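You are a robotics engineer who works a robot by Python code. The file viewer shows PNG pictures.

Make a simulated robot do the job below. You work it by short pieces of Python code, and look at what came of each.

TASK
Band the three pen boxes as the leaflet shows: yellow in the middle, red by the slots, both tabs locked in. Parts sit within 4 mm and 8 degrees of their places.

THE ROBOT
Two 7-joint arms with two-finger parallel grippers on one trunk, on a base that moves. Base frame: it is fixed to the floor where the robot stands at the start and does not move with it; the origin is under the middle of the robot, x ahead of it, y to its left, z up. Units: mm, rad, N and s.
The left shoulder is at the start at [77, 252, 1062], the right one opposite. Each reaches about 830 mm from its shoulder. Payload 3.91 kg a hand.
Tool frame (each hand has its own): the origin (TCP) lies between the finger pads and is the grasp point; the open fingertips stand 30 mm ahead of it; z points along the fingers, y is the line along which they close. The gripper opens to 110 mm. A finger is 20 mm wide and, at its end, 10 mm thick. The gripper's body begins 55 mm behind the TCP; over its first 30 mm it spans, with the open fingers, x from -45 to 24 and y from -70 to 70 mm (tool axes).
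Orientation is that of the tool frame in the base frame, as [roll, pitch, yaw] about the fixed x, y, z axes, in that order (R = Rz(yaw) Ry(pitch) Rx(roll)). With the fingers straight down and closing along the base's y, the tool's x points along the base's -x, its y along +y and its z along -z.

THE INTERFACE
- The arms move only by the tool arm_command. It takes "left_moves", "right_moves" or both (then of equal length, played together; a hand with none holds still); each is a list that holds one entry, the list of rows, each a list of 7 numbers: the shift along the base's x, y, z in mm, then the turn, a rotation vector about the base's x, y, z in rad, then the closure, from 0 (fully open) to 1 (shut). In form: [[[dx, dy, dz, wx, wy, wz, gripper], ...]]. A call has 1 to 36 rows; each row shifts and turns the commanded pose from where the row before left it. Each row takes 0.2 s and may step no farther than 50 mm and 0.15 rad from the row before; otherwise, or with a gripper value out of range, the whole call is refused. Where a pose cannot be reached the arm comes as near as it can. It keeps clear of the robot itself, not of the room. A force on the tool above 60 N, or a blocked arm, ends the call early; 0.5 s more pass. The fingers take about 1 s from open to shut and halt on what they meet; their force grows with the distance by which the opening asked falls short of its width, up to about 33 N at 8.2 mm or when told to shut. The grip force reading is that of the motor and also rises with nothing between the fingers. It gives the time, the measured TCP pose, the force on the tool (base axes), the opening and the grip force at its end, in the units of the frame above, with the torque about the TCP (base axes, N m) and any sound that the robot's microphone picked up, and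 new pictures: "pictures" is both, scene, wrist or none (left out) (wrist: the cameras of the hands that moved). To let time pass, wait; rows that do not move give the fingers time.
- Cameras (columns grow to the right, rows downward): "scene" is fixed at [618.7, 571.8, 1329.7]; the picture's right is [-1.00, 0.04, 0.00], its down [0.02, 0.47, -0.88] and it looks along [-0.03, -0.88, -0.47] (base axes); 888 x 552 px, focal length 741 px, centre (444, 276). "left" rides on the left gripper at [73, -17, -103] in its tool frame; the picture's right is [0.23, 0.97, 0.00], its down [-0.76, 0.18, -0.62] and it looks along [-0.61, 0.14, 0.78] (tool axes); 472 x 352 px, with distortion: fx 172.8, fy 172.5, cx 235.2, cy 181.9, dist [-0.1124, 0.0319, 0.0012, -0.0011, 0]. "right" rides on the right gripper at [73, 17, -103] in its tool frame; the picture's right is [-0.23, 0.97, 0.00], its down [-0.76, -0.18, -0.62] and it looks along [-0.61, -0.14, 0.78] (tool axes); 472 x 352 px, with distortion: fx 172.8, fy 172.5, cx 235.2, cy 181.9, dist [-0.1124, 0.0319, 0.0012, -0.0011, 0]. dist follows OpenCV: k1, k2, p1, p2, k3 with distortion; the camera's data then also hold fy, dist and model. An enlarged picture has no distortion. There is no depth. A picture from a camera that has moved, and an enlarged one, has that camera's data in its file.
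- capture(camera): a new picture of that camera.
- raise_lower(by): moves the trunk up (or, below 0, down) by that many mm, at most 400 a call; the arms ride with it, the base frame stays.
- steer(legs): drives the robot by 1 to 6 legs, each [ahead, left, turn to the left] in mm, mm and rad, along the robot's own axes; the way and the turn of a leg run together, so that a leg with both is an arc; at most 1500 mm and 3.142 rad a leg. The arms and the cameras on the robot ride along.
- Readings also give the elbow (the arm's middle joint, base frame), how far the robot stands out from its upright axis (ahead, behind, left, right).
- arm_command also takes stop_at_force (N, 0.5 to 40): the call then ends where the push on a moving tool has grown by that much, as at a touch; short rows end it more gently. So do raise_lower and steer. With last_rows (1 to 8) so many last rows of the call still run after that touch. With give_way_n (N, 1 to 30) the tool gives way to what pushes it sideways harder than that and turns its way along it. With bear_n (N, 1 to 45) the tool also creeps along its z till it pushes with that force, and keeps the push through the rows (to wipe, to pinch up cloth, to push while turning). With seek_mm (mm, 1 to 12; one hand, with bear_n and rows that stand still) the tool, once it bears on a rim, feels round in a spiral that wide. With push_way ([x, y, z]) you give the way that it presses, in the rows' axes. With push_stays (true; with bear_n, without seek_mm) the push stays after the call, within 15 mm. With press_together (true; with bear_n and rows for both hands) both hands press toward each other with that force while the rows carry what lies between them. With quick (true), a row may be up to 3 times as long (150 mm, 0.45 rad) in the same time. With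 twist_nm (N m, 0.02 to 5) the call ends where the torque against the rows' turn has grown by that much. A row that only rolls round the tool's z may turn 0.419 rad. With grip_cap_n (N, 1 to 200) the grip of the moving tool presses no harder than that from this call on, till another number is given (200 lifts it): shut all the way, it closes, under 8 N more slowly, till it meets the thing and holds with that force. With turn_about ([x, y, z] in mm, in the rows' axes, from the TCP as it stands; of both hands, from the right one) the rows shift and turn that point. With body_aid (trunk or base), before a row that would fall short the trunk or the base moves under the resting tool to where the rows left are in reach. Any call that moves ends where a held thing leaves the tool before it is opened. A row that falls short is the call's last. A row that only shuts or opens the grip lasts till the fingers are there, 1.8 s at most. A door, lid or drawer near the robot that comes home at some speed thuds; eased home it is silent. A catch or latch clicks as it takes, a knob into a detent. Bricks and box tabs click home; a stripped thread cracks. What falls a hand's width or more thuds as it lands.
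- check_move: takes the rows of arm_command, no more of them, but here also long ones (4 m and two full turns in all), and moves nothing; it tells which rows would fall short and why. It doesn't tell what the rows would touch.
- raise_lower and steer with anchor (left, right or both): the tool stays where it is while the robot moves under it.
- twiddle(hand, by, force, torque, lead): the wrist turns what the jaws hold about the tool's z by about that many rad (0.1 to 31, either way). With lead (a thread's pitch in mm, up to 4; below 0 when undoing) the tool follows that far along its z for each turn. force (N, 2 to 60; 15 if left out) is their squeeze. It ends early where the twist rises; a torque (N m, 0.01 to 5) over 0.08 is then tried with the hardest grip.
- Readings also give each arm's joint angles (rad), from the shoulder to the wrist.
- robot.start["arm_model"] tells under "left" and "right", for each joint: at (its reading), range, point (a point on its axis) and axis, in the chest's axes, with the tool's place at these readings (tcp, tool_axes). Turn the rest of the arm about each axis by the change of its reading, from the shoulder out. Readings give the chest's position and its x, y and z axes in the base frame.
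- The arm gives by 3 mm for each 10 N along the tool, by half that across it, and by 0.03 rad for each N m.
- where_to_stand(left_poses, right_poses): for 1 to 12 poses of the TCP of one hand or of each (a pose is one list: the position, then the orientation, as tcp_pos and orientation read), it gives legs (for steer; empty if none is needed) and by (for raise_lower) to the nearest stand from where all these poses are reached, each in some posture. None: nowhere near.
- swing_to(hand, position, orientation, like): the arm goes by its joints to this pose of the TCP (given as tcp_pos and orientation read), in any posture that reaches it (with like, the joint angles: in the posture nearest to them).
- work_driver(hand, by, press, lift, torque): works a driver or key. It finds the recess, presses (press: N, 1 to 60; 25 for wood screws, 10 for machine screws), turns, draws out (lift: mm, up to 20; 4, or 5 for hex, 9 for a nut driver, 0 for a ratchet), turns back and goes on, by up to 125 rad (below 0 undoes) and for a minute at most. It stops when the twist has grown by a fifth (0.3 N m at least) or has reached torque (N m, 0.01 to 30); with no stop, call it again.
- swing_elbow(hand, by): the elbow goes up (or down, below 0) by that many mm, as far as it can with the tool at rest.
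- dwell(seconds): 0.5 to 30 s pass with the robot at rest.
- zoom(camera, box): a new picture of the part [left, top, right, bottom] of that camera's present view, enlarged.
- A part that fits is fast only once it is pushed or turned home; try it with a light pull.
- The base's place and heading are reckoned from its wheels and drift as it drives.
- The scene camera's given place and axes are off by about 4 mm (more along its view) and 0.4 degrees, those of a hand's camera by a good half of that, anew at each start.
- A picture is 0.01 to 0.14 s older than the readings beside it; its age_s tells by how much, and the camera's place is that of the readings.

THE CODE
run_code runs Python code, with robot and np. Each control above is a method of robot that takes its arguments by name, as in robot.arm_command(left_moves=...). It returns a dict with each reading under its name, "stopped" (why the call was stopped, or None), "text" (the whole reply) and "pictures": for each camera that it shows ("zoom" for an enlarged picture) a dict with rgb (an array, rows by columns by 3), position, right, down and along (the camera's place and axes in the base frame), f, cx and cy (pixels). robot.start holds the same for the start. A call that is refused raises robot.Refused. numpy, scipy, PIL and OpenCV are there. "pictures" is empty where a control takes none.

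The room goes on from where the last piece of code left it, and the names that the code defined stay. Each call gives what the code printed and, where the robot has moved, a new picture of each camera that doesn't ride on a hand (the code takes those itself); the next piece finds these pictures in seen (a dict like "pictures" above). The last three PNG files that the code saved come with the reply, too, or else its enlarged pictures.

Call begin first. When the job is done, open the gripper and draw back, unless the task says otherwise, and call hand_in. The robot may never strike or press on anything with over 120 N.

Request:
begin()

```text
The code runs in /workdir/runs/start0.
time: 0.0
left_tcp_pos: [433.9, 213.0, 989.6]
left_orientation: [-3.141, 0.0, -3.141]
left_force: [0.5, 0.0, 0.3]
left_wrist_torque: [-0.01, 0.04, 0.05]
left_finger_gap: 109.8
left_grasp_force: 0.1
left_joint angles: [2.004, 0.791, -1.026, 2.073, 1.714, -2.011, 1.29]
left_elbow: [327.7, 472.2, 1041.6]
right_tcp_pos: [322.0, -170.0, 1054.4]
right_orientation: [-3.14, 0.001, -3.141]
right_force: [-0.6, -0.2, 0.3]
right_wrist_torque: [-0.03, 0.02, -0.02]
right_finger_gap: 110.0
right_grasp_force: 0.1
right_joint angles: [2.206, 0.677, -0.946, 2.3, -1.044, 2.011, -1.379]
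right_elbow: [348.2, -441.7, 1099.6]
trunk travel left (down, up): [-325.0, 189.0]
robot x, y, heading: [0.6, 0.1, -0.005]
stands out: [480.0, 311.0, 546.0, 518.0]
chest position: [60.2, 0.1, 1073.0]
chest axes: [[0.8457, 0.0, -0.5337], [0.0, 1.0, 0.0], [0.5337, 0.0, 0.8457]]
at 0 s; pictures: scene
```

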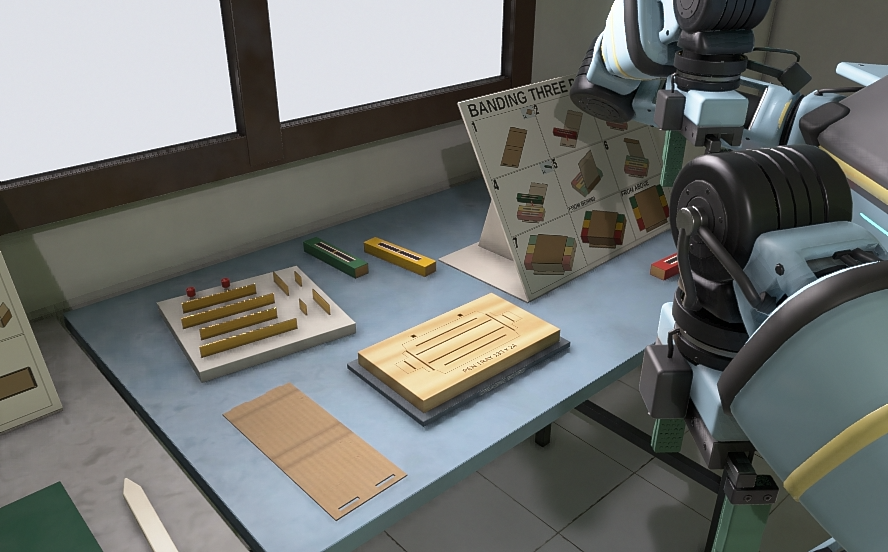

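```python
from PIL import Image
import cv2
def save(p,name):
    Image.fromarray(p['rgb']).save(name)
r=robot.zoom(camera='scene',box=[450,70,690,310]); save(r['pictures']['zoom'],'z1.png'); print(r['pictures']['zoom']['rgb'].shape)
r=robot.zoom(camera='scene',box=[140,220,450,400]); save(r['pictures']['zoom'],'z2.png')
r=robot.zoom(camera='scene',box=[200,280,590,530]); save(r['pictures']['zoom'],'z3.png')
print(r['text'])
print(robot.start.keys())
```

```text
(552, 888, 3)
2.21 times; it has an f, cx and cy of its own
dict_keys(['stopped', 'text', 'time', 'left_tcp_pos', 'left_orientation', 'left_force', 'left_wrist_torque', 'left_finger_gap', 'left_grasp_force', 'left_joint angles', 'left_elbow', 'right_tcp_pos', 'right_orientation', 'right_force', 'right_wrist_torque', 'right_finger_gap', 'right_grasp_force', 'right_joint angles', 'right_elbow', 'trunk travel left (down, up)', 'robot x, y, heading', 'stands out', 'chest position', 'chest axes', 'pictures', 'arm_model'])
at 0 s; pictures: z1.png, z2.png, z3.png
```

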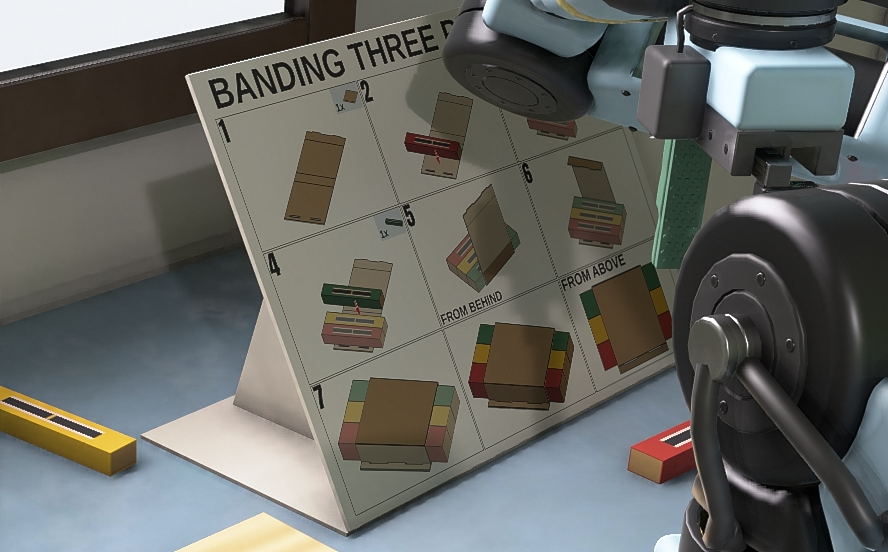

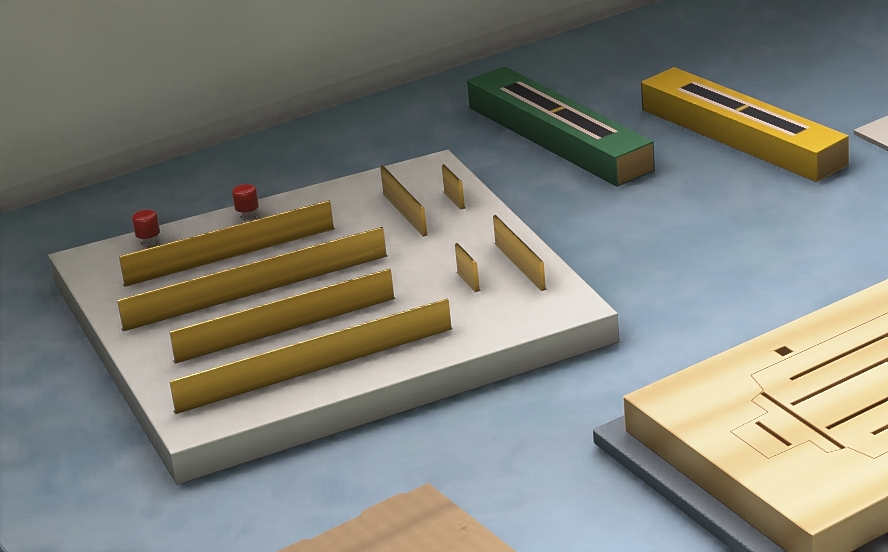

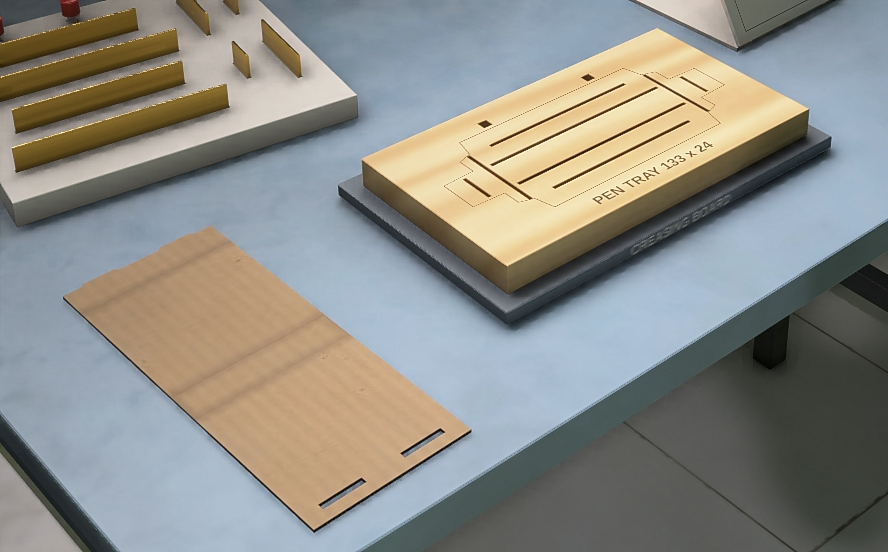

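```python
r=robot.zoom(camera='scene',box=[480,100,640,200]); save(r['pictures']['zoom'],'z1.png')
r=robot.zoom(camera='scene',box=[510,180,680,285]); save(r['pictures']['zoom'],'z2.png')
a=robot.capture(camera='left')['pictures']['left'];b=robot.capture(camera='right')['pictures']['right']
Image.fromarray(np.hstack([a['rgb'],b['rgb']])).resize((1888,704),Image.LANCZOS).save('z3.png')
print({k:v for k,v in a.items() if k!='rgb'})
print(robot.start['arm_model'])
```

```text
{'position': array([ 360.8,  197.3, 1091.3]), 'right': array([-2.292e-01,  9.734e-01,  8.000e-04]), 'down': array([0.7614, 0.1787, 0.6232]), 'along': array([ 0.6065,  0.1435, -0.7821]), 'f': 172.8, 'cx': 235.2, 'cy': 181.9, 'fy': 172.5, 'dist': array([-0.1124,  0.0319,  0.0012, -0.0011,  0.    ]), 'model': 'radial', 'age_s': 0.047}
{'left': {'at': [2.00364, 0.79151, -1.02608, 2.07293, 1.71444, -2.0101, 1.28962], 'range': [[-1.15192, 2.96706], [-0.40143, 2.56563], [-2.56563, 2.56563], [0.03491, 2.51327], [-2.86234, 2.86234], [-2.00713, 2.00713], [-3.00197, 3.00197]], 'point': [[20.0, 182.0, 0.0], [20.0, 252.0, 0.0], [83.7, 323.0, 29.4], [242.4, 470.7, 119.9], [262.6, 395.3, 186.7], [259.8, 213.7, 289.9], [289.2, 213.7, 243.4]], 'axis': [[0.0, -1.0, 0.0], [-0.4195, 0.0, 0.9078], [-0.6379, -0.7114, -0.2948], [0.6934, -0.3642, -0.6217], [0.0135, 0.8693, -0.4942], [-0.8123, -0.2787, -0.5124], [-0.5335, -0.0001, 0.8458]], 'slides': [False, False, False, False, False, False, False], 'tcp': [361.2, 213.7, 129.2], 'tool_axes': [[-0.8458, -0.0013, -0.5335], [-0.0012, 1.0, -0.0006], [0.5335, 0.0001, -0.8458]]}, 'right': {'at': [2.20592, 0.67632, -0.94527, 2.30017, -1.04388, 2.00992, -1.37916], 'range': [[-1.15192, 2.96706], [-0.40143, 2.56563], [-2.56563, 2.56563], [0.03491, 2.51327], [-2.86234, 2.86234], [-2.00713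, 2.00713], [-3.00197, 3.00197]], 'point': [[20.0, -182.0, 0.0], [20.0, -252.0, 0.0], [82.7, -314.5, 46.2], [230.8, -441.4, 177.1], [209.4, -355.4, 229.2], [131.5, -169.8, 285.2], [160.9, -169.8, 238.7]], 'axis': [[0.0, -1.0, 0.0], [0.5933, 0.0, -0.805], [0.6278, -0.626, 0.4627], [-0.776, -0.4567, 0.4351], [-0.3728, 0.8885, 0.2677], [-0.83, -0.1903, -0.5243], [0.534, 0.0002, -0.8455]], 'slides': [False, False, False, False, False, False, False], 'tcp': [233.0, -169.7, 124.5], 'tool_axes': [[-0.8455, 0.0002, -0.534], [0.0, 1.0, 0.0003], [0.534, 0.0002, -0.8455]]}}
at 0 s; pictures: z1.png, z2.png, z3.png
```

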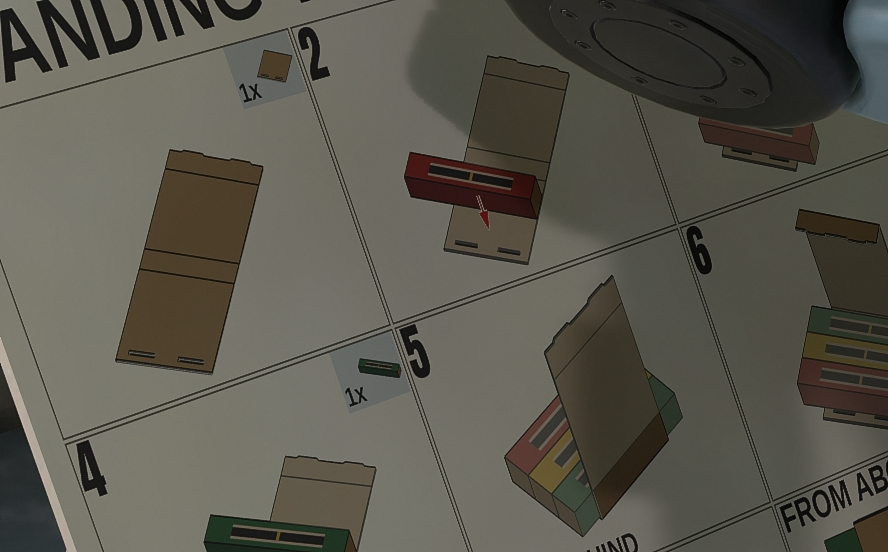

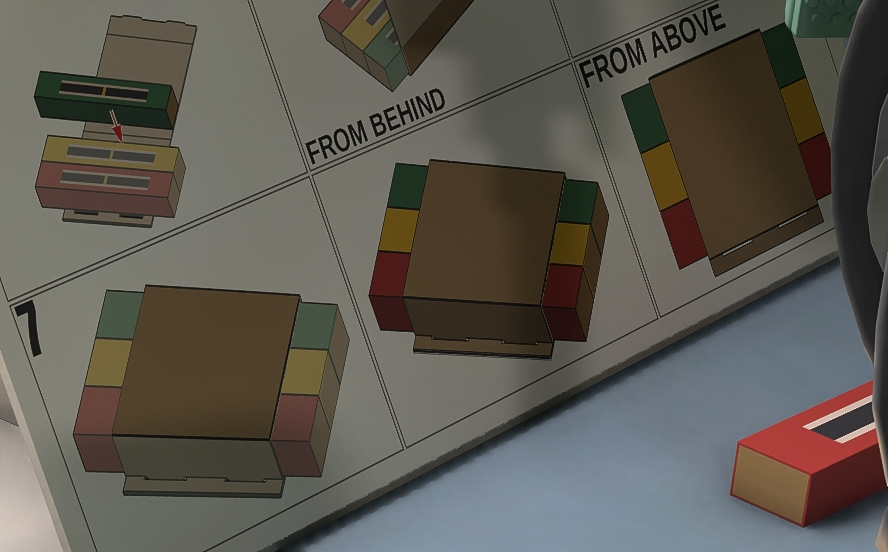

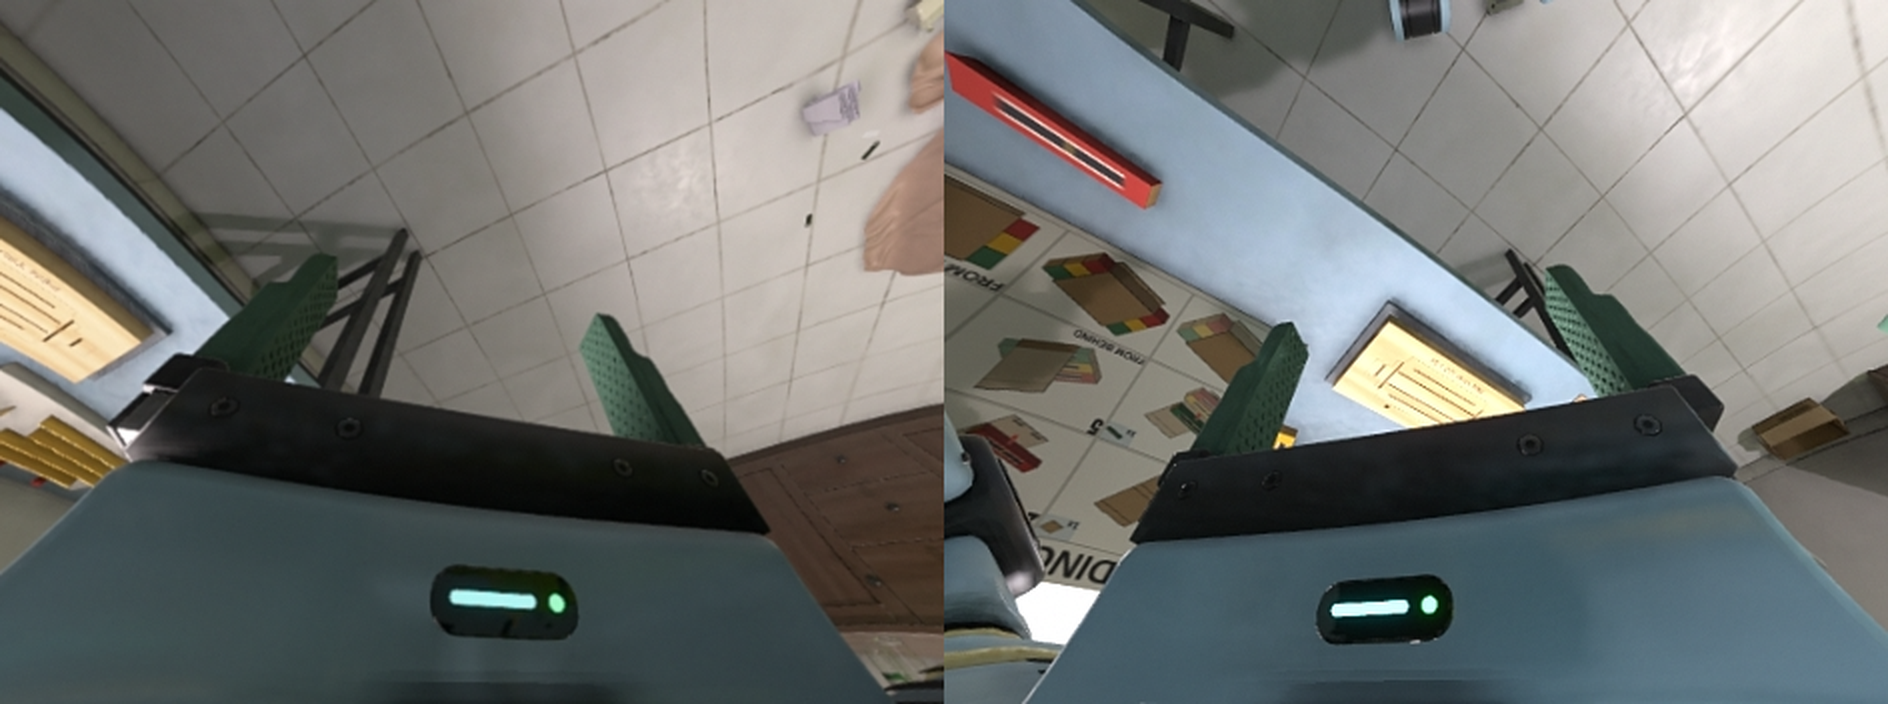

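```python
from scipy.spatial.transform import Rotation as Rot
np.set_printoptions(precision=2,suppress=True,linewidth=160)
def ray(p,u,v):
    if p.get('dist') is not None and np.any(np.array(p.get('dist'))!=0):
        K=np.array([[p['f'],0,p['cx']],[0,p.get('fy',p['f']),p['cy']],[0,0,1]])
        x,y=cv2.undistortPointsIter(np.array([[[u,v]]],float),K,np.array(p['dist'],float),None,None,(3,100,1e-9))[0,0]
    else:
        x=(u-p['cx'])/p['f'];y=(v-p['cy'])/p.get('fy',p['f'])
    d=np.array(p['along'])+x*np.array(p['right'])+y*np.array(p['down'])
    return np.array(p['position'],float),d/np.linalg.norm(d)
def onz(p,u,v,z):
    o,d=ray(p,u,v); return o+d*(z-o[2])/d[2]
def tri(*obs):
    A=np.zeros((3,3));b=np.zeros(3);rs=[]
    for p,u,v in obs:
        o,d=ray(p,u,v);M=np.eye(3)-np.outer(d,d);A+=M;b+=M@o;rs.append((o,M))
    X=np.linalg.solve(A,b)
    return X,[round(float(np.linalg.norm(M@(X-o))),2) for o,M in rs]
def proj(p,X):
    X=np.atleast_2d(np.array(X,float))-np.array(p['position'])
    c=np.stack([X@np.array(p['right']),X@np.array(p['down']),X@np.array(p['along'])],1)
    x=c[:,0]/c[:,2];y=c[:,1]/c[:,2]
    if p.get('dist') is not None:
        k1,k2,p1,p2,k3=p['dist'];r2=x*x+y*y;f=1+k1*r2+k2*r2**2+k3*r2**3
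        x,y=x*f+2*p1*x*y+p2*(r2+2*x*x),y*f+p1*(r2+2*y*y)+2*p2*x*y
    return np.stack([x*p['f']+p['cx'],y*p.get('fy',p['f'])+p['cy']],1)
S0=robot.capture(camera='scene')['pictures']['scene']
print({k:v for k,v in S0.items() if k!='rgb'})
print(tri((S0,571,343),(b,(1392-944)/2,301/2)))
print(tri((S0,560,329),(b,(1390-944)/2,318/2)))
print(tri((S0,651,266),(b,(1159-944)/2,183/2)))
```

```text
{'position': array([ 618.7,  571.8, 1329.7]), 'right': array([-1.  ,  0.04,  0.  ]), 'down': array([ 0.02,  0.47, -0.88]), 'along': array([-0.03, -0.88, -0.47]), 'f': 740.9, 'cx': 444.0, 'cy': 276.0, 'age_s': 0.1}
(array([ 427.53, -219.37,  803.64]), [1.66, 1.66])
(array([ 440.83, -224.93,  820.53]), [0.15, 0.15])
(array([ 256.06, -416.39,  802.  ]), [10.88, 10.88])
at 0 s; pictures: none, as the robot has not moved
```

```python
def plan(p,z,x0,x1,y0,y1,s=1.0,grid=50,yaw=0,org=(0,0)):
    # image: up = +x', left = +y'
    H=int((x1-x0)*s);W=int((y1-y0)*s)
    xs=x1-(np.arange(H)+.5)/s;ys=y1-(np.arange(W)+.5)/s
    X,Y=np.meshgrid(xs,ys,indexing='ij')
    c,sn=np.cos(yaw),np.sin(yaw)
    P=np.stack([org[0]+c*X.ravel()-sn*Y.ravel(),org[1]+sn*X.ravel()+c*Y.ravel(),np.full(X.size,z)],1)
    uv=proj(p,P).astype(np.float32)
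    im=cv2.remap(p['rgb'],uv[:,0].reshape(H,W),uv[:,1].reshape(H,W),cv2.INTER_CUBIC)
    im=np.ascontiguousarray(im)
    if grid:
        for x in np.arange(np.ceil(x0/grid)*grid,x1,grid):
            r=int((x1-x)*s);cv2.line(im,(0,r),(8,r),(255,0,0),1);cv2.putText(im,str(int(x)),(10,r+4),0,0.4,(255,0,0),1)
            for y in np.arange(np.ceil(y0/grid)*grid,y1,grid):
                cv2.drawMarker(im,(int((y1-y)*s),r),(255,0,0),cv2.MARKER_CROSS,5,1)
        for y in np.arange(np.ceil(y0/grid)*grid,y1,grid):
            c_=int((y1-y)*s);cv2.putText(im,str(int(y)),(c_-12,12),0,0.4,(255,0,0),1)
    return im
Image.fromarray(plan(S0,795,100,1200,-800,300,s=0.9)).save('z1.png')
for n,(u,v) in dict(c1=(223,415),c2=(290,383),c3=(407,476),c4=(337,519),e1=(330,552),e2=(643,352),corner=(63,313),e3=(262,552)).items(): print(n,onz(S0,u,v,795))
```

```text
c1 [843.57 -99.03 795.  ]
c2 [ 776.76 -156.68  795.  ]
c3 [635.32   5.5  795.  ]
c4 [701.1   60.26 795.  ]
e1 [703.88  99.1  795.  ]
e2 [ 335.34 -206.31  795.  ]
corner [1116.43 -331.56  795.  ]
e3 [765.02  96.84 795.  ]
at 0 s; pictures: z1.png
```

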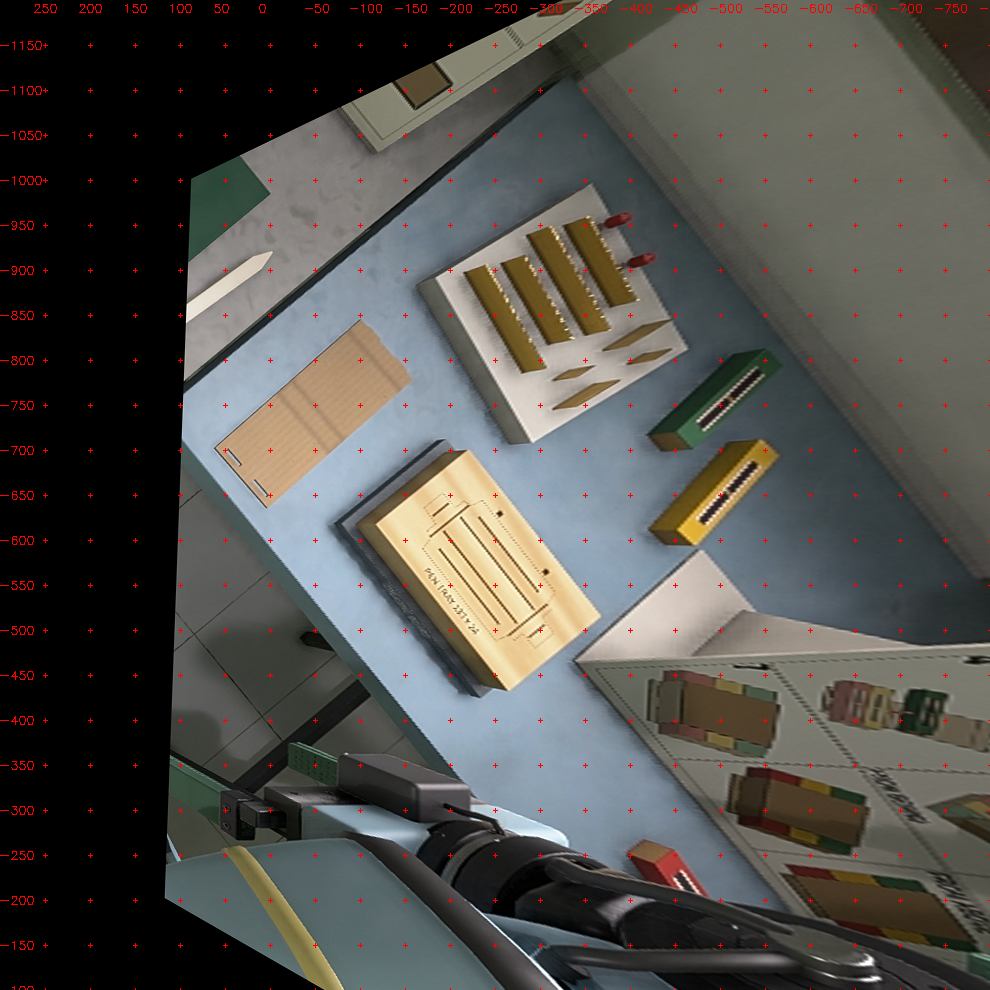

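```python
YT=np.radians(-50.4)
A_=np.array([np.cos(YT),np.sin(YT),0]);L_=np.array([-np.sin(YT),np.cos(YT),0]);Z_=np.array([0,0,1.])
RT=np.stack([A_,L_,Z_],1)
def toT(X): return np.array(X,float)@RT
def toB(X): return np.array(X,float)@RT.T
r=robot.steer(legs=[[0,0,YT+0.005]])
print(r['text'])
```

```text
time: 2.5
left_tcp_pos: [441.3, -194.8, 989.7]
left_orientation: [3.14, 0.0, 2.269]
left_force: [-0.1, 0.0, 0.2]
left_wrist_torque: [-0.01, -0.02, 0.0]
left_finger_gap: 109.8
left_grasp_force: 0.0
left_joint angles: [2.004, 0.791, -1.026, 2.072, 1.714, -2.011, 1.29]
left_elbow: [573.9, 49.4, 1046.6]
right_tcp_pos: [77.3, -357.0, 1053.6]
right_orientation: [3.139, -0.001, 2.269]
right_force: [-0.3, -0.2, 0.0]
right_wrist_torque: [-0.02, 0.0, 0.01]
right_finger_gap: 110.0
right_grasp_force: 0.2
right_joint angles: [2.206, 0.677, -0.944, 2.3, -1.044, 2.009, -1.379]
right_elbow: [-114.6, -556.0, 1098.5]
trunk travel left (down, up): [-325.0, 189.0]
robot x, y, heading: [1.3, 0.5, -0.871]
stands out: [480.0, 311.0, 546.0, 518.0]
chest position: [37.8, -47.1, 1072.5]
chest axes: [[0.5437, -0.6478, -0.5337], [0.7661, 0.6428, 0.0002], [0.3429, -0.4089, 0.8457]]
at 3 s; pictures: scene
```

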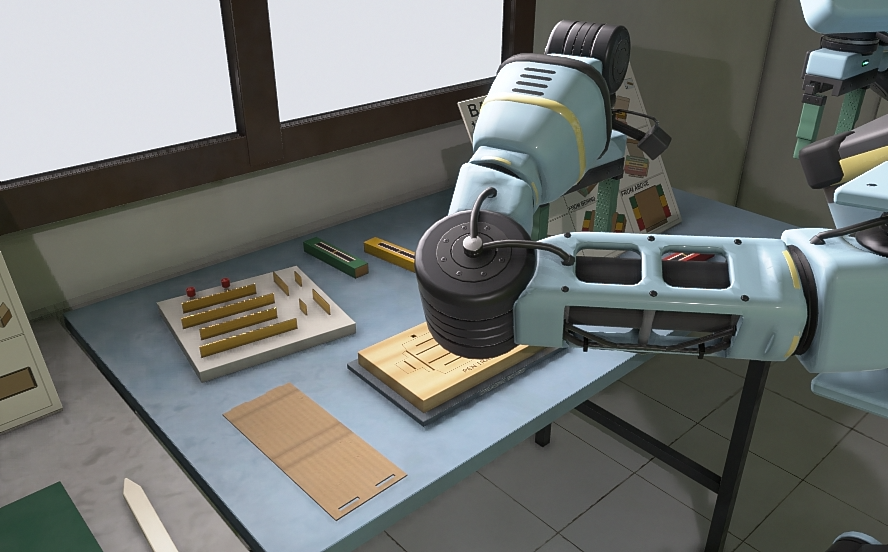

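```python
ST={'last':r}
GR={'left':0.0,'right':0.0}
def upd(r):
    if 'left_tcp_pos' in r: ST['last']=r
    return r
def pose(h):
    r=ST['last']
    return toT(r[h+'_tcp_pos']), RT.T@Rot.from_euler('xyz',r[h+'_orientation']).as_matrix()
D0=np.diag([-1.,1,-1])
def Rx(t): return Rot.from_rotvec([np.radians(t),0,0]).as_matrix()
def Ry(t): return Rot.from_rotvec([0,np.radians(t),0]).as_matrix()
def Rz(t): return Rot.from_rotvec([0,0,np.radians(t)]).as_matrix()
def ori(yaw=0,tilt=0,roll=0):
    # tilt>0: fingers lean to point ahead (hand's own ahead); yaw about z
    return Rz(yaw)@Ry(-tilt)@Rx(roll)@D0
def rows_to(p0,R0,p1,R1,g,step=40,astep=0.13,n=None):
    d=np.array(p1,float)-p0; w=Rot.from_matrix(R1@R0.T).as_rotvec()
    if n is None: n=max(1,int(np.ceil(max(np.linalg.norm(d)/step,np.linalg.norm(w)/astep))))
    return [[*map(float,toB(d)/n),*map(float,toB(w)/n),float(g)] for _ in range(n)]
def show(r=None,hs=('left','right')):
    r=r or ST['last']
    for h in hs:
        p=toT(r[h+'_tcp_pos']);R=RT.T@Rot.from_euler('xyz',r[h+'_orientation']).as_matrix()
        print(h,'p',p,'z',R[:,2],'y',R[:,1],'F',toT(r[h+'_force']),'gap',r[h+'_finger_gap'],'gf',r[h+'_grasp_force'])
    ex=[l for l in r['text'].split('\n') if not any(l.startswith(k) for k in ('time','left_','right_','trunk travel','robot x','stands out','chest'))]
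    print('t',r['time'],'stopped:',r['stopped'],ex)
def path(h,wps,step=40,astep=0.13,quiet=False,**kw):
    p,R=pose(h);rows=[]
    for w in wps:
        p1=p if w[0] is None else np.array(w[0],float);R1=R if len(w)<2 or w[1] is None else w[1]
        if len(w)>2 and w[2] is not None: GR[h]=w[2]
        rows+=rows_to(p,R,p1,R1,GR[h],step,astep);p,R=p1,R1
    while rows:
        r=upd(robot.arm_command(**{h+'_moves':[rows[:36]]},**kw));rows=rows[36:]
        if r['stopped']: break
    if not quiet: show(r,(h,))
    return r
def go(h,p=None,R=None,g=None,**kw): return path(h,[(p,R,g)],**kw)
def chk(h,wps):
    p,R=pose(h);rows=[]
    for w in wps:
        p1=np.array(w[0],float);R1=w[1] if len(w)>1 and w[1] is not None else R
        rows+=rows_to(p,R,p1,R1,GR[h],n=1);p,R=p1,R1
    print(robot.check_move(**{h+'_moves':[rows]})['text'])
def P6(p,R): return [*map(float,toB(p)),*map(float,Rot.from_matrix(RT@R).as_euler('xyz'))]
def cap(c): return robot.capture(camera=c)['pictures'][c]
def zoom(c,box): return robot.zoom(camera=c,box=[int(round(x)) for x in box])['pictures']['zoom']
def sv(im,name,s=1,rot=False):
    if isinstance(im,dict): im=im['rgb']
    if rot: im=im[::-1,::-1]
    I=Image.fromarray(np.ascontiguousarray(im))
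    if s!=1: I=I.resize((int(I.width*s),int(I.height*s)),Image.LANCZOS)
    I.save(name)
show()
chk('right',[([330,-60,1080],ori(0,45))])
chk('right',[([330,-60,1080],ori(0,70))])
```

```text
left p [431.39 215.86 989.7 ] z [-0.  0. -1.] y [-0.01  1.    0.  ] F [-0.06 -0.08  0.2 ] gap 109.8 gf 0.0
right p [ 324.35 -168.   1053.6 ] z [-0.  0. -1.] y [-0.01  1.    0.  ] F [-0.04 -0.36  0.  ] gap 110.0 gf 0.2
t 2.5 stopped: None []
right hand would fall short: row 1 (row 1: the arm would meet the robot's body; short by 66.0 mm and 0.471 rad; no clear posture reaches the last pose from here; it does with the base -71.0 mm ahead and 71.0 to the left; it does with the tool turned by [0.401, 0.332, 0.0] rad about the base axes; with body_aid the robot looks for a place from which the rows are in reach)
right hand would fall short: row 1 (row 1: the arm would meet the robot's body; short by 85.0 mm and 0.942 rad; no clear posture reaches the last pose from here; it does with the base -100.0 mm ahead and 0.0 to the left and the trunk moved by 150.0; with body_aid the robot looks for a place from which the rows are in reach)
at 3 s; pictures: scene
```

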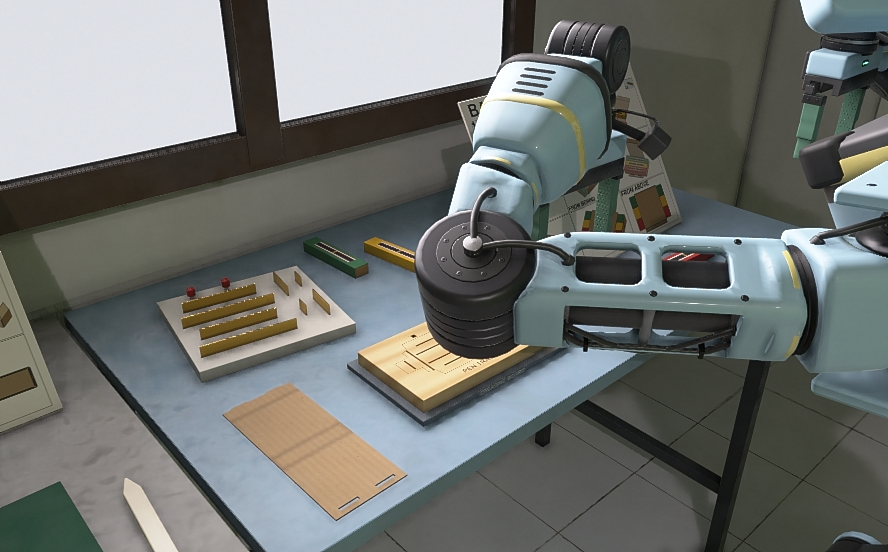

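```python
S1=cap('scene')
for n,(u,v,z) in dict(lbl=(528,301,797),lbr=(681,226,797),foot=(440,258,797),green1=(304,243,813),green2=(368,263,813),red=(651,266,813)).items(): print(n,toT(onz(S1,u,v,z)))
o,d=ray(S1,458,102); o=toT(o);d=toT(d)
for l in (150,130,110): print(o+d*(l-o[1])/d[1])
chk('right',[([440,-160,1050],ori(0,0)),([450,-130,1020],ori(20,45))])
chk('right',[([440,-200,1050],ori(0,0)),([470,-130,1000],ori(30,60))])
chk('left',[([450,130,1000],ori(-40,60))])
chk('left',[([450,60,1000],ori(-30,50))])
```

```text
lbl [556.34 143.47 797.  ]
lbr [ 555.33 -245.53  797.  ]
foot [741.53 147.48 797.  ]
green1 [902.85 295.93 813.  ]
green2 [778.14 261.15 813.  ]
red [486.02 -51.66 813.  ]
[ 700.04  150.   1055.61]
[ 721.64  130.   1047.68]
[ 743.23  110.   1039.75]
every row is in reach
every row is in reach
left hand would fall short: row 1 (row 1: joint 4 at its end (1 is at the shoulder); short by 4.0 mm and 0.07 rad; the last pose is in reach with the trunk moved by -50.0 mm; with body_aid the robot looks for a place from which the rows are in reach)
every row is in reach
at 3 s; pictures: scene
```

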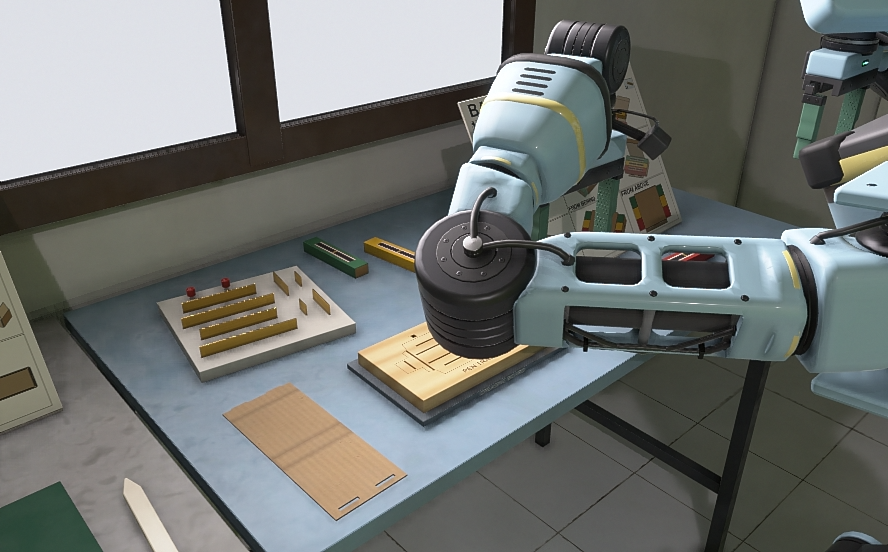

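```python
path('right',[([440,-160,1050],ori(0,0)),([490,-90,1040],ori(10,50))])
b=cap('right'); sv(b,'z1.png',2,True)
z=zoom('right',[100,0,380,210]); sv(z,'z2.png',1,True); print(z['rgb'].shape)
```

```text
right p [ 489.37  -87.13 1039.4 ] z [ 0.75  0.13 -0.64] y [-0.18  0.98 -0.  ] F [-0.51  0.16  0.  ] gap 110.0 gf 0.1
t 5.1 stopped: None ["right joints allow a turn about the tool's z of: [4.887, -1.571]"]
(351, 472, 3)
at 5 s; pictures: scene, z1.png, z2.png
```

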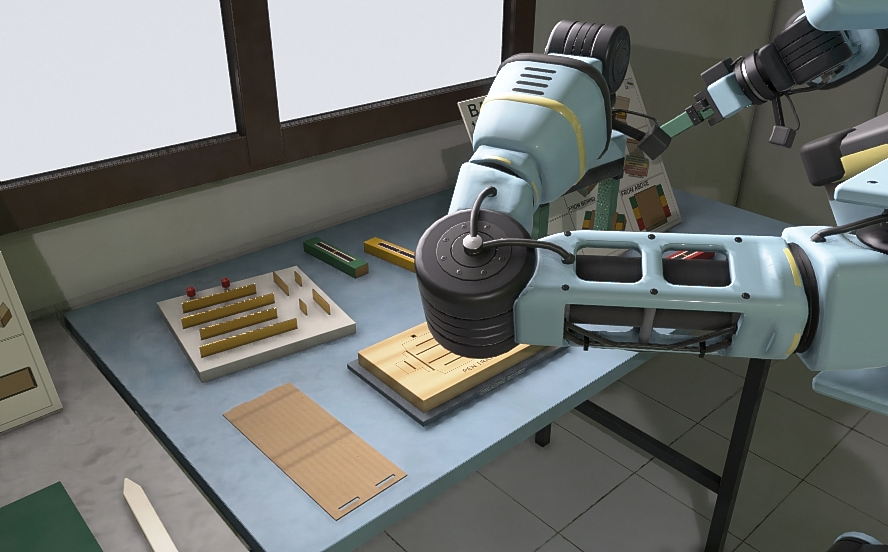

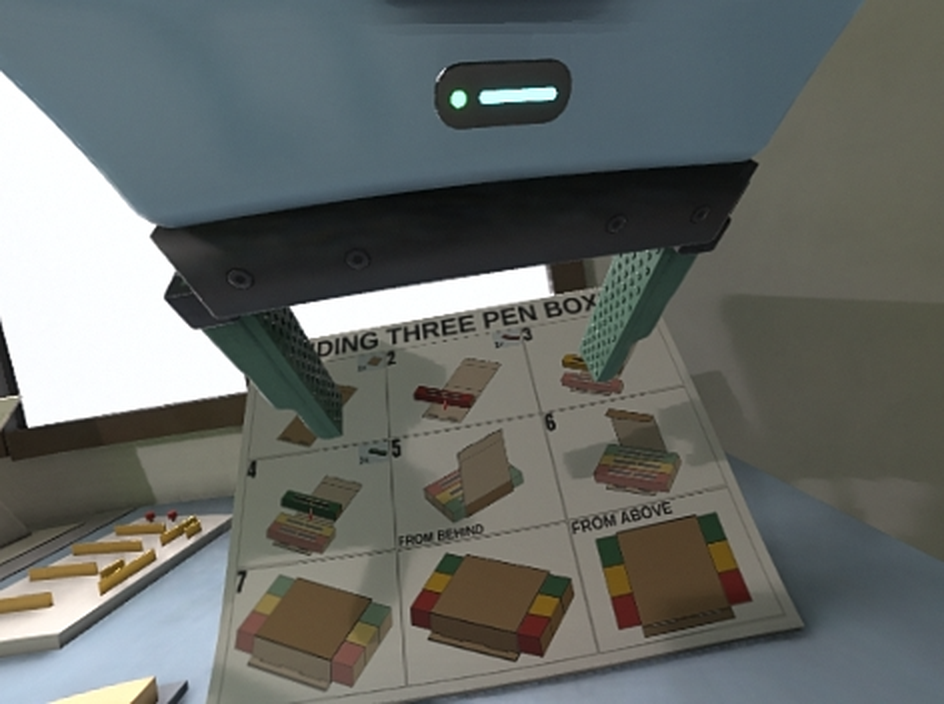

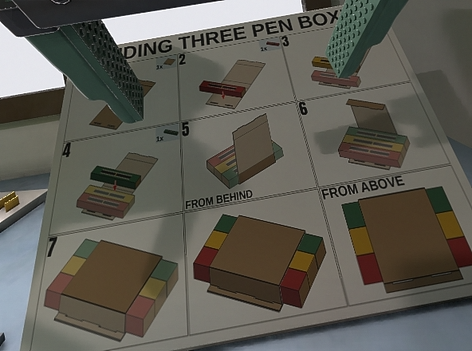

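```python
def zr(c,box):  # box in the 2x rotated picture
    l,t,r_,b_=box
    return zoom(c,[472-r_/2,352-b_/2,472-l/2,352-t/2])
def grid(ims,nc=2,rot=True,s=1):
    ims=[(i['rgb'] if isinstance(i,dict) else i) for i in ims]
    H=max(i.shape[0] for i in ims);W=max(i.shape[1] for i in ims)
    out=np.zeros((H*((len(ims)+nc-1)//nc),W*nc,3),np.uint8)
    for k,i in enumerate(ims):
        if rot:i=i[::-1,::-1]
        out[(k//nc)*H:(k//nc)*H+i.shape[0],(k%nc)*W:(k%nc)*W+i.shape[1]]=i
    return out
zs=[zr('right',bx) for bx in ([390,415,560,540],[545,385,715,510],[225,560,410,700],[570,500,770,650])]
sv(grid(zs),'z1.png',1.7)
zs=[zr('right',bx) for bx in ([380,325,540,445],[520,310,680,430],[235,445,405,570],[400,530,590,670])]
sv(grid(zs),'z2.png',1.7)
```

```text
at 5 s; pictures: z1.png, z2.png
```

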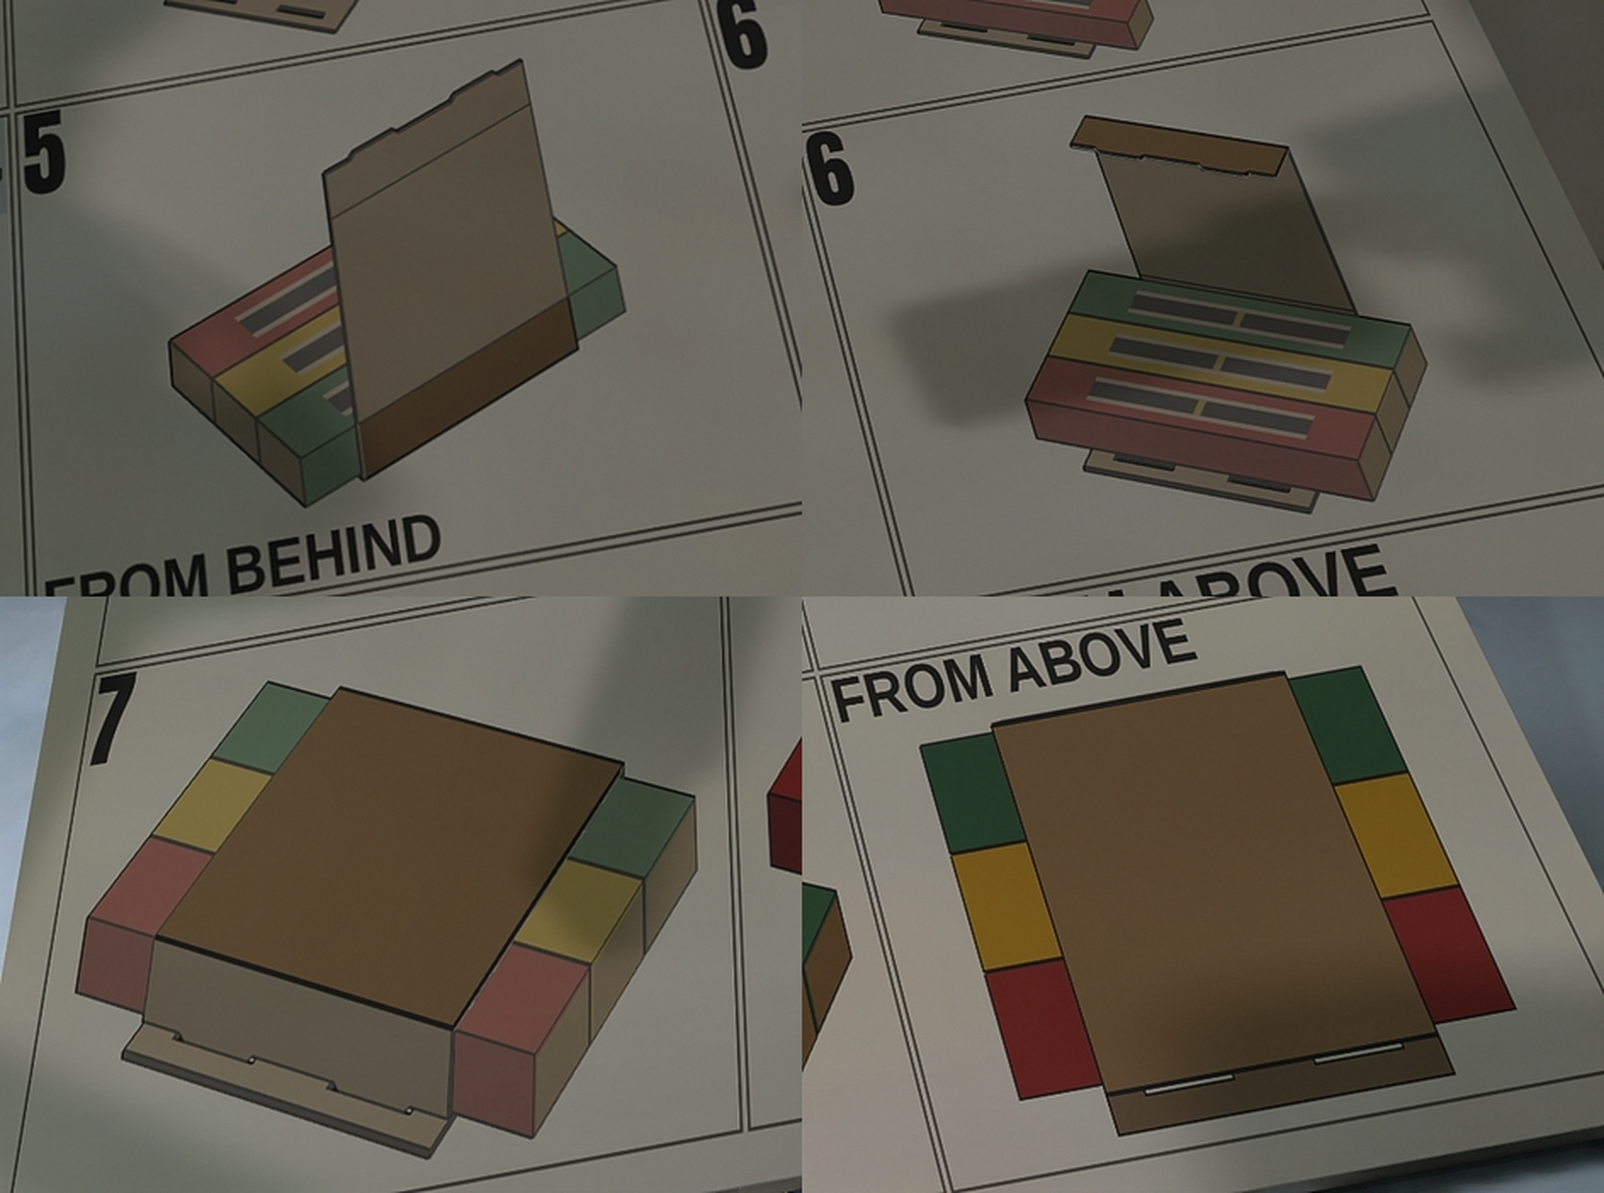

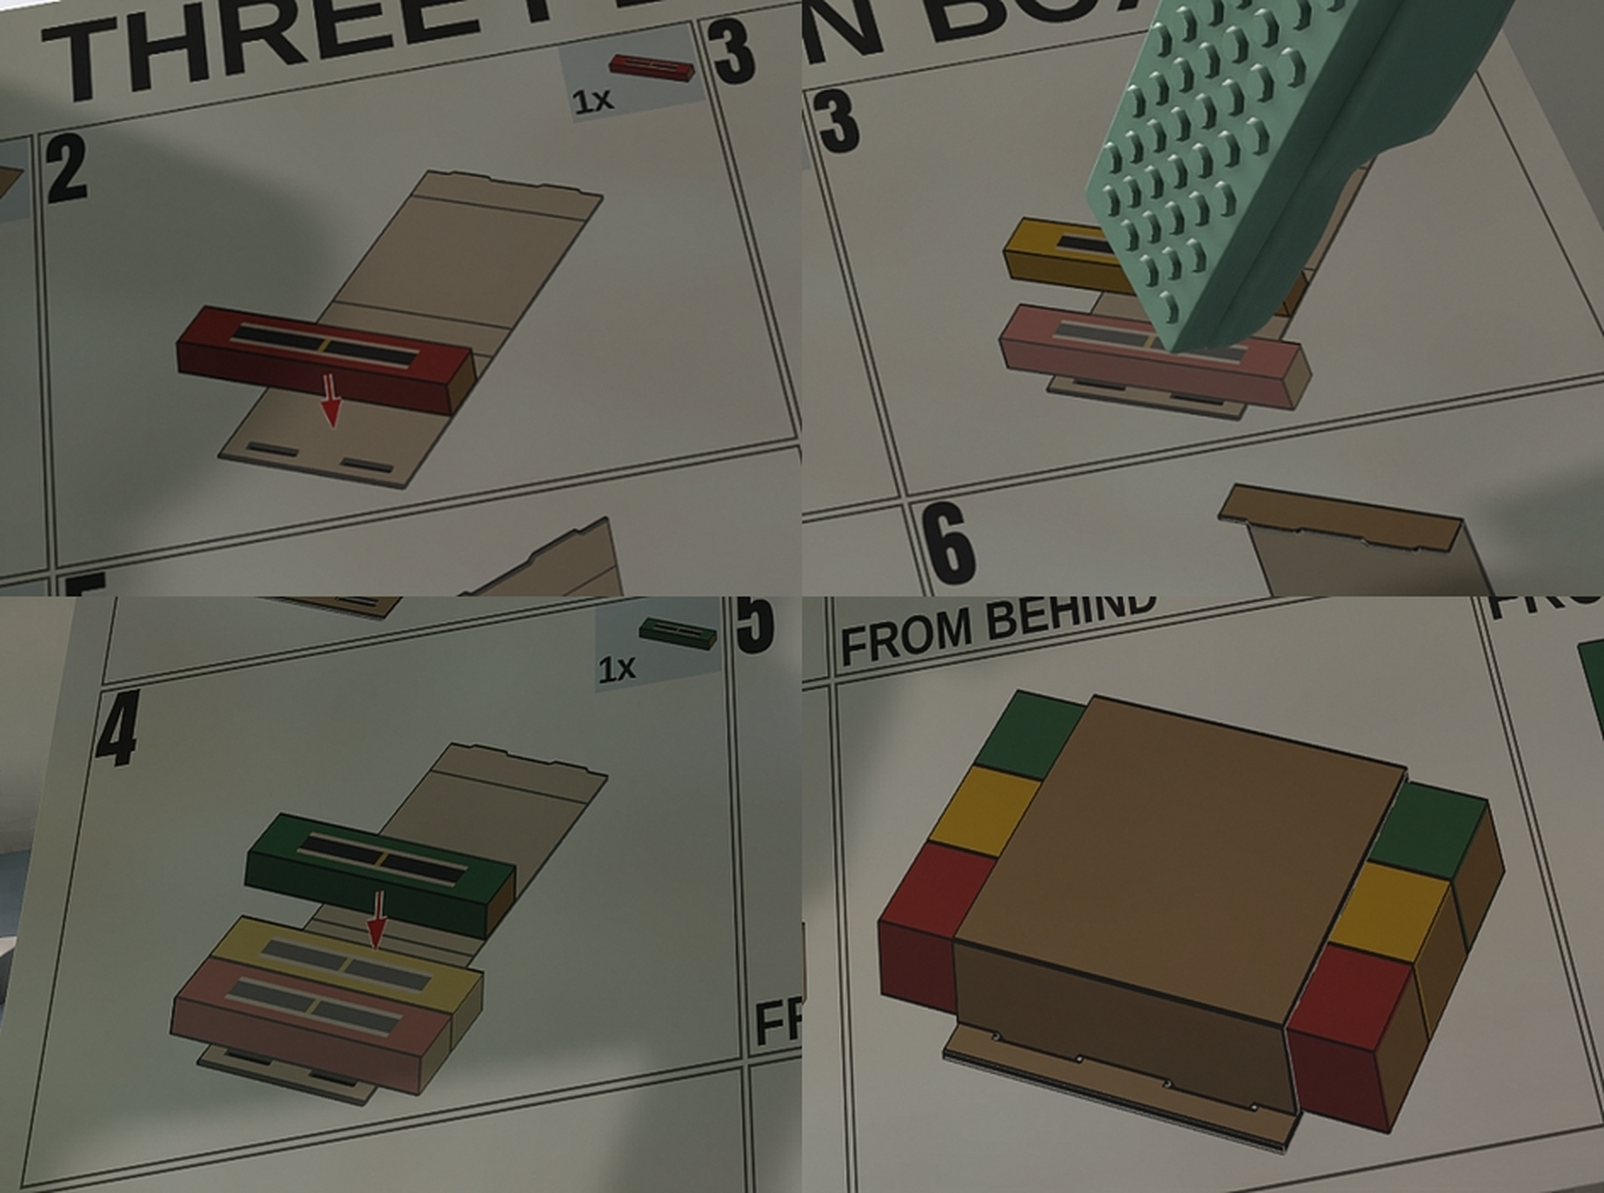

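```python
path('right',[([450,-130,1020],ori(10,10)),([470,-120,960],ori(0,0))])
go('left',[500,540,960],ori(0,0))
a=cap('left');b=cap('right')
sv(grid([a,b]),'z1.png',2)
```

```text
right p [ 471.37 -120.65  962.1 ] z [-0.   -0.01 -1.  ] y [ 0.01  1.   -0.01] F [ 0.13 -0.63 -0.1 ] gap 110.0 gf 0.0
t 7.2 stopped: None ["right joints allow a turn about the tool's z of: [4.887, -1.222]"]
left p [498.41 538.47 960.3 ] z [ 0. -0. -1.] y [-0.  1. -0.] F [-0.31 -0.53  0.3 ] gap 109.8 gf 0.1
t 10.1 stopped: None ["left joints allow a turn about the tool's z of: [3.142, -2.793]"]
at 10 s; pictures: scene, z1.png
```

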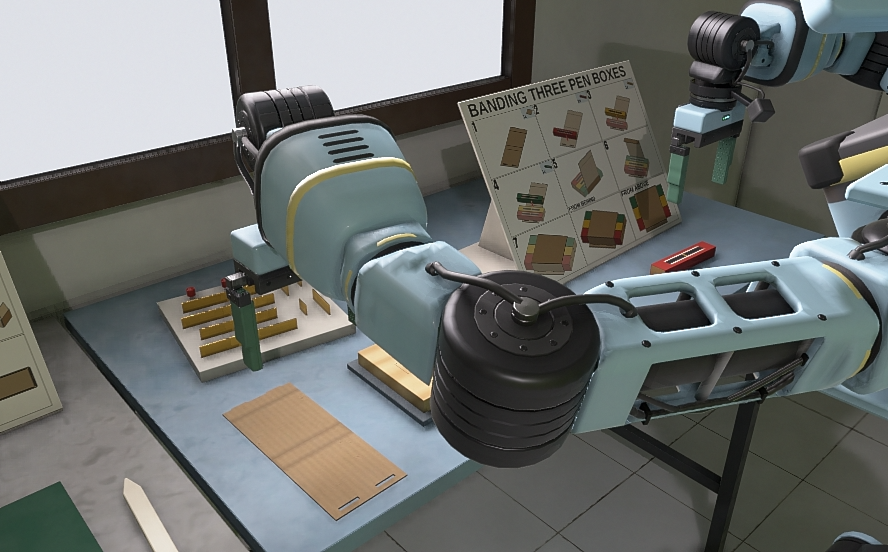

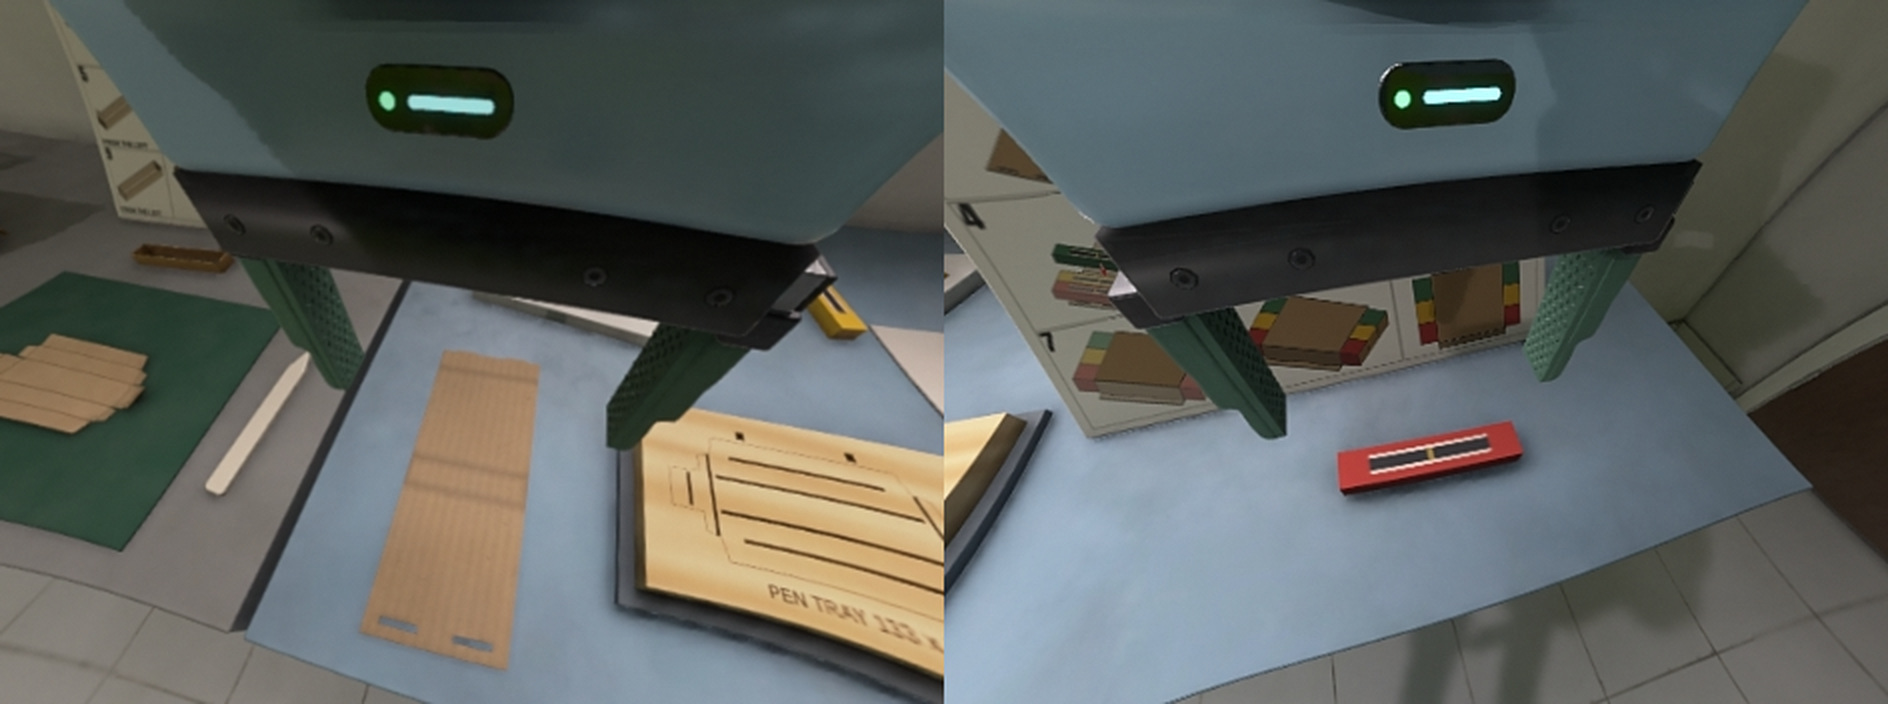

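```python
def zoomT(c,pts,pad=6,base=None):
    p=base or cap(c)
    uv=proj(p,toB(pts));H,W=p['rgb'].shape[:2]
    l,t=uv.min(0)-pad;r_,b_=uv.max(0)+pad
    return zoom(c,[max(0,l),max(0,t),min(W,r_),min(H,b_)])
def planT(p,z,a0,a1,l0,l1,s=4,grid=10):
    H=int((a1-a0)*s);W=int((l1-l0)*s)
    xs=a1-(np.arange(H)+.5)/s;ys=l1-(np.arange(W)+.5)/s
    X,Y=np.meshgrid(xs,ys,indexing='ij')
    uv=proj(p,toB(np.stack([X.ravel(),Y.ravel(),np.full(X.size,z)],1))).astype(np.float32)
    im=np.ascontiguousarray(cv2.remap(p['rgb'],uv[:,0].reshape(H,W),uv[:,1].reshape(H,W),cv2.INTER_CUBIC))
    if grid:
        for x in np.arange(np.ceil(a0/grid)*grid,a1,grid):
            r=int((a1-x)*s);cv2.putText(im,str(int(x)),(2,r+4),0,0.38,(255,255,255),1)
            for y in np.arange(np.ceil(l0/grid)*grid,l1,grid):
                cv2.drawMarker(im,(int((l1-y)*s),r),(0,0,255),cv2.MARKER_CROSS,3,1)
        for y in np.arange(np.ceil(l0/grid)*grid,l1,grid):
            cv2.putText(im,str(int(y)),(int((l1-y)*s)-12,12),0,0.38,(255,255,255),1)
    return im
def box4(a0,a1,l0,l1,z): return [[a0,l0,z],[a0,l1,z],[a1,l0,z],[a1,l1,z]]
def view(c,z,a0,a1,l0,l1,s=4,grid=10):
    p=zoomT(c,box4(a0,a1,l0,l1,z),pad=2); return planT(p,z,a0,a1,l0,l1,s,grid),p
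i1,zl=view('left',797,385,635,470,610)
i2,zs=view('scene',797,385,635,470,610)
sv(np.hstack([i1,i2]),'z1.png')
sv(zoom('scene',[210,370,340,450]),'z2.png')
i3,zr_=view('right',813,440,520,-210,-30)
i4,zs2=view('scene',813,440,520,-210,-30)
sv(np.vstack([i3,i4]),'z3.png')
```

```text
at 10 s; pictures: z1.png, z2.png, z3.png
```

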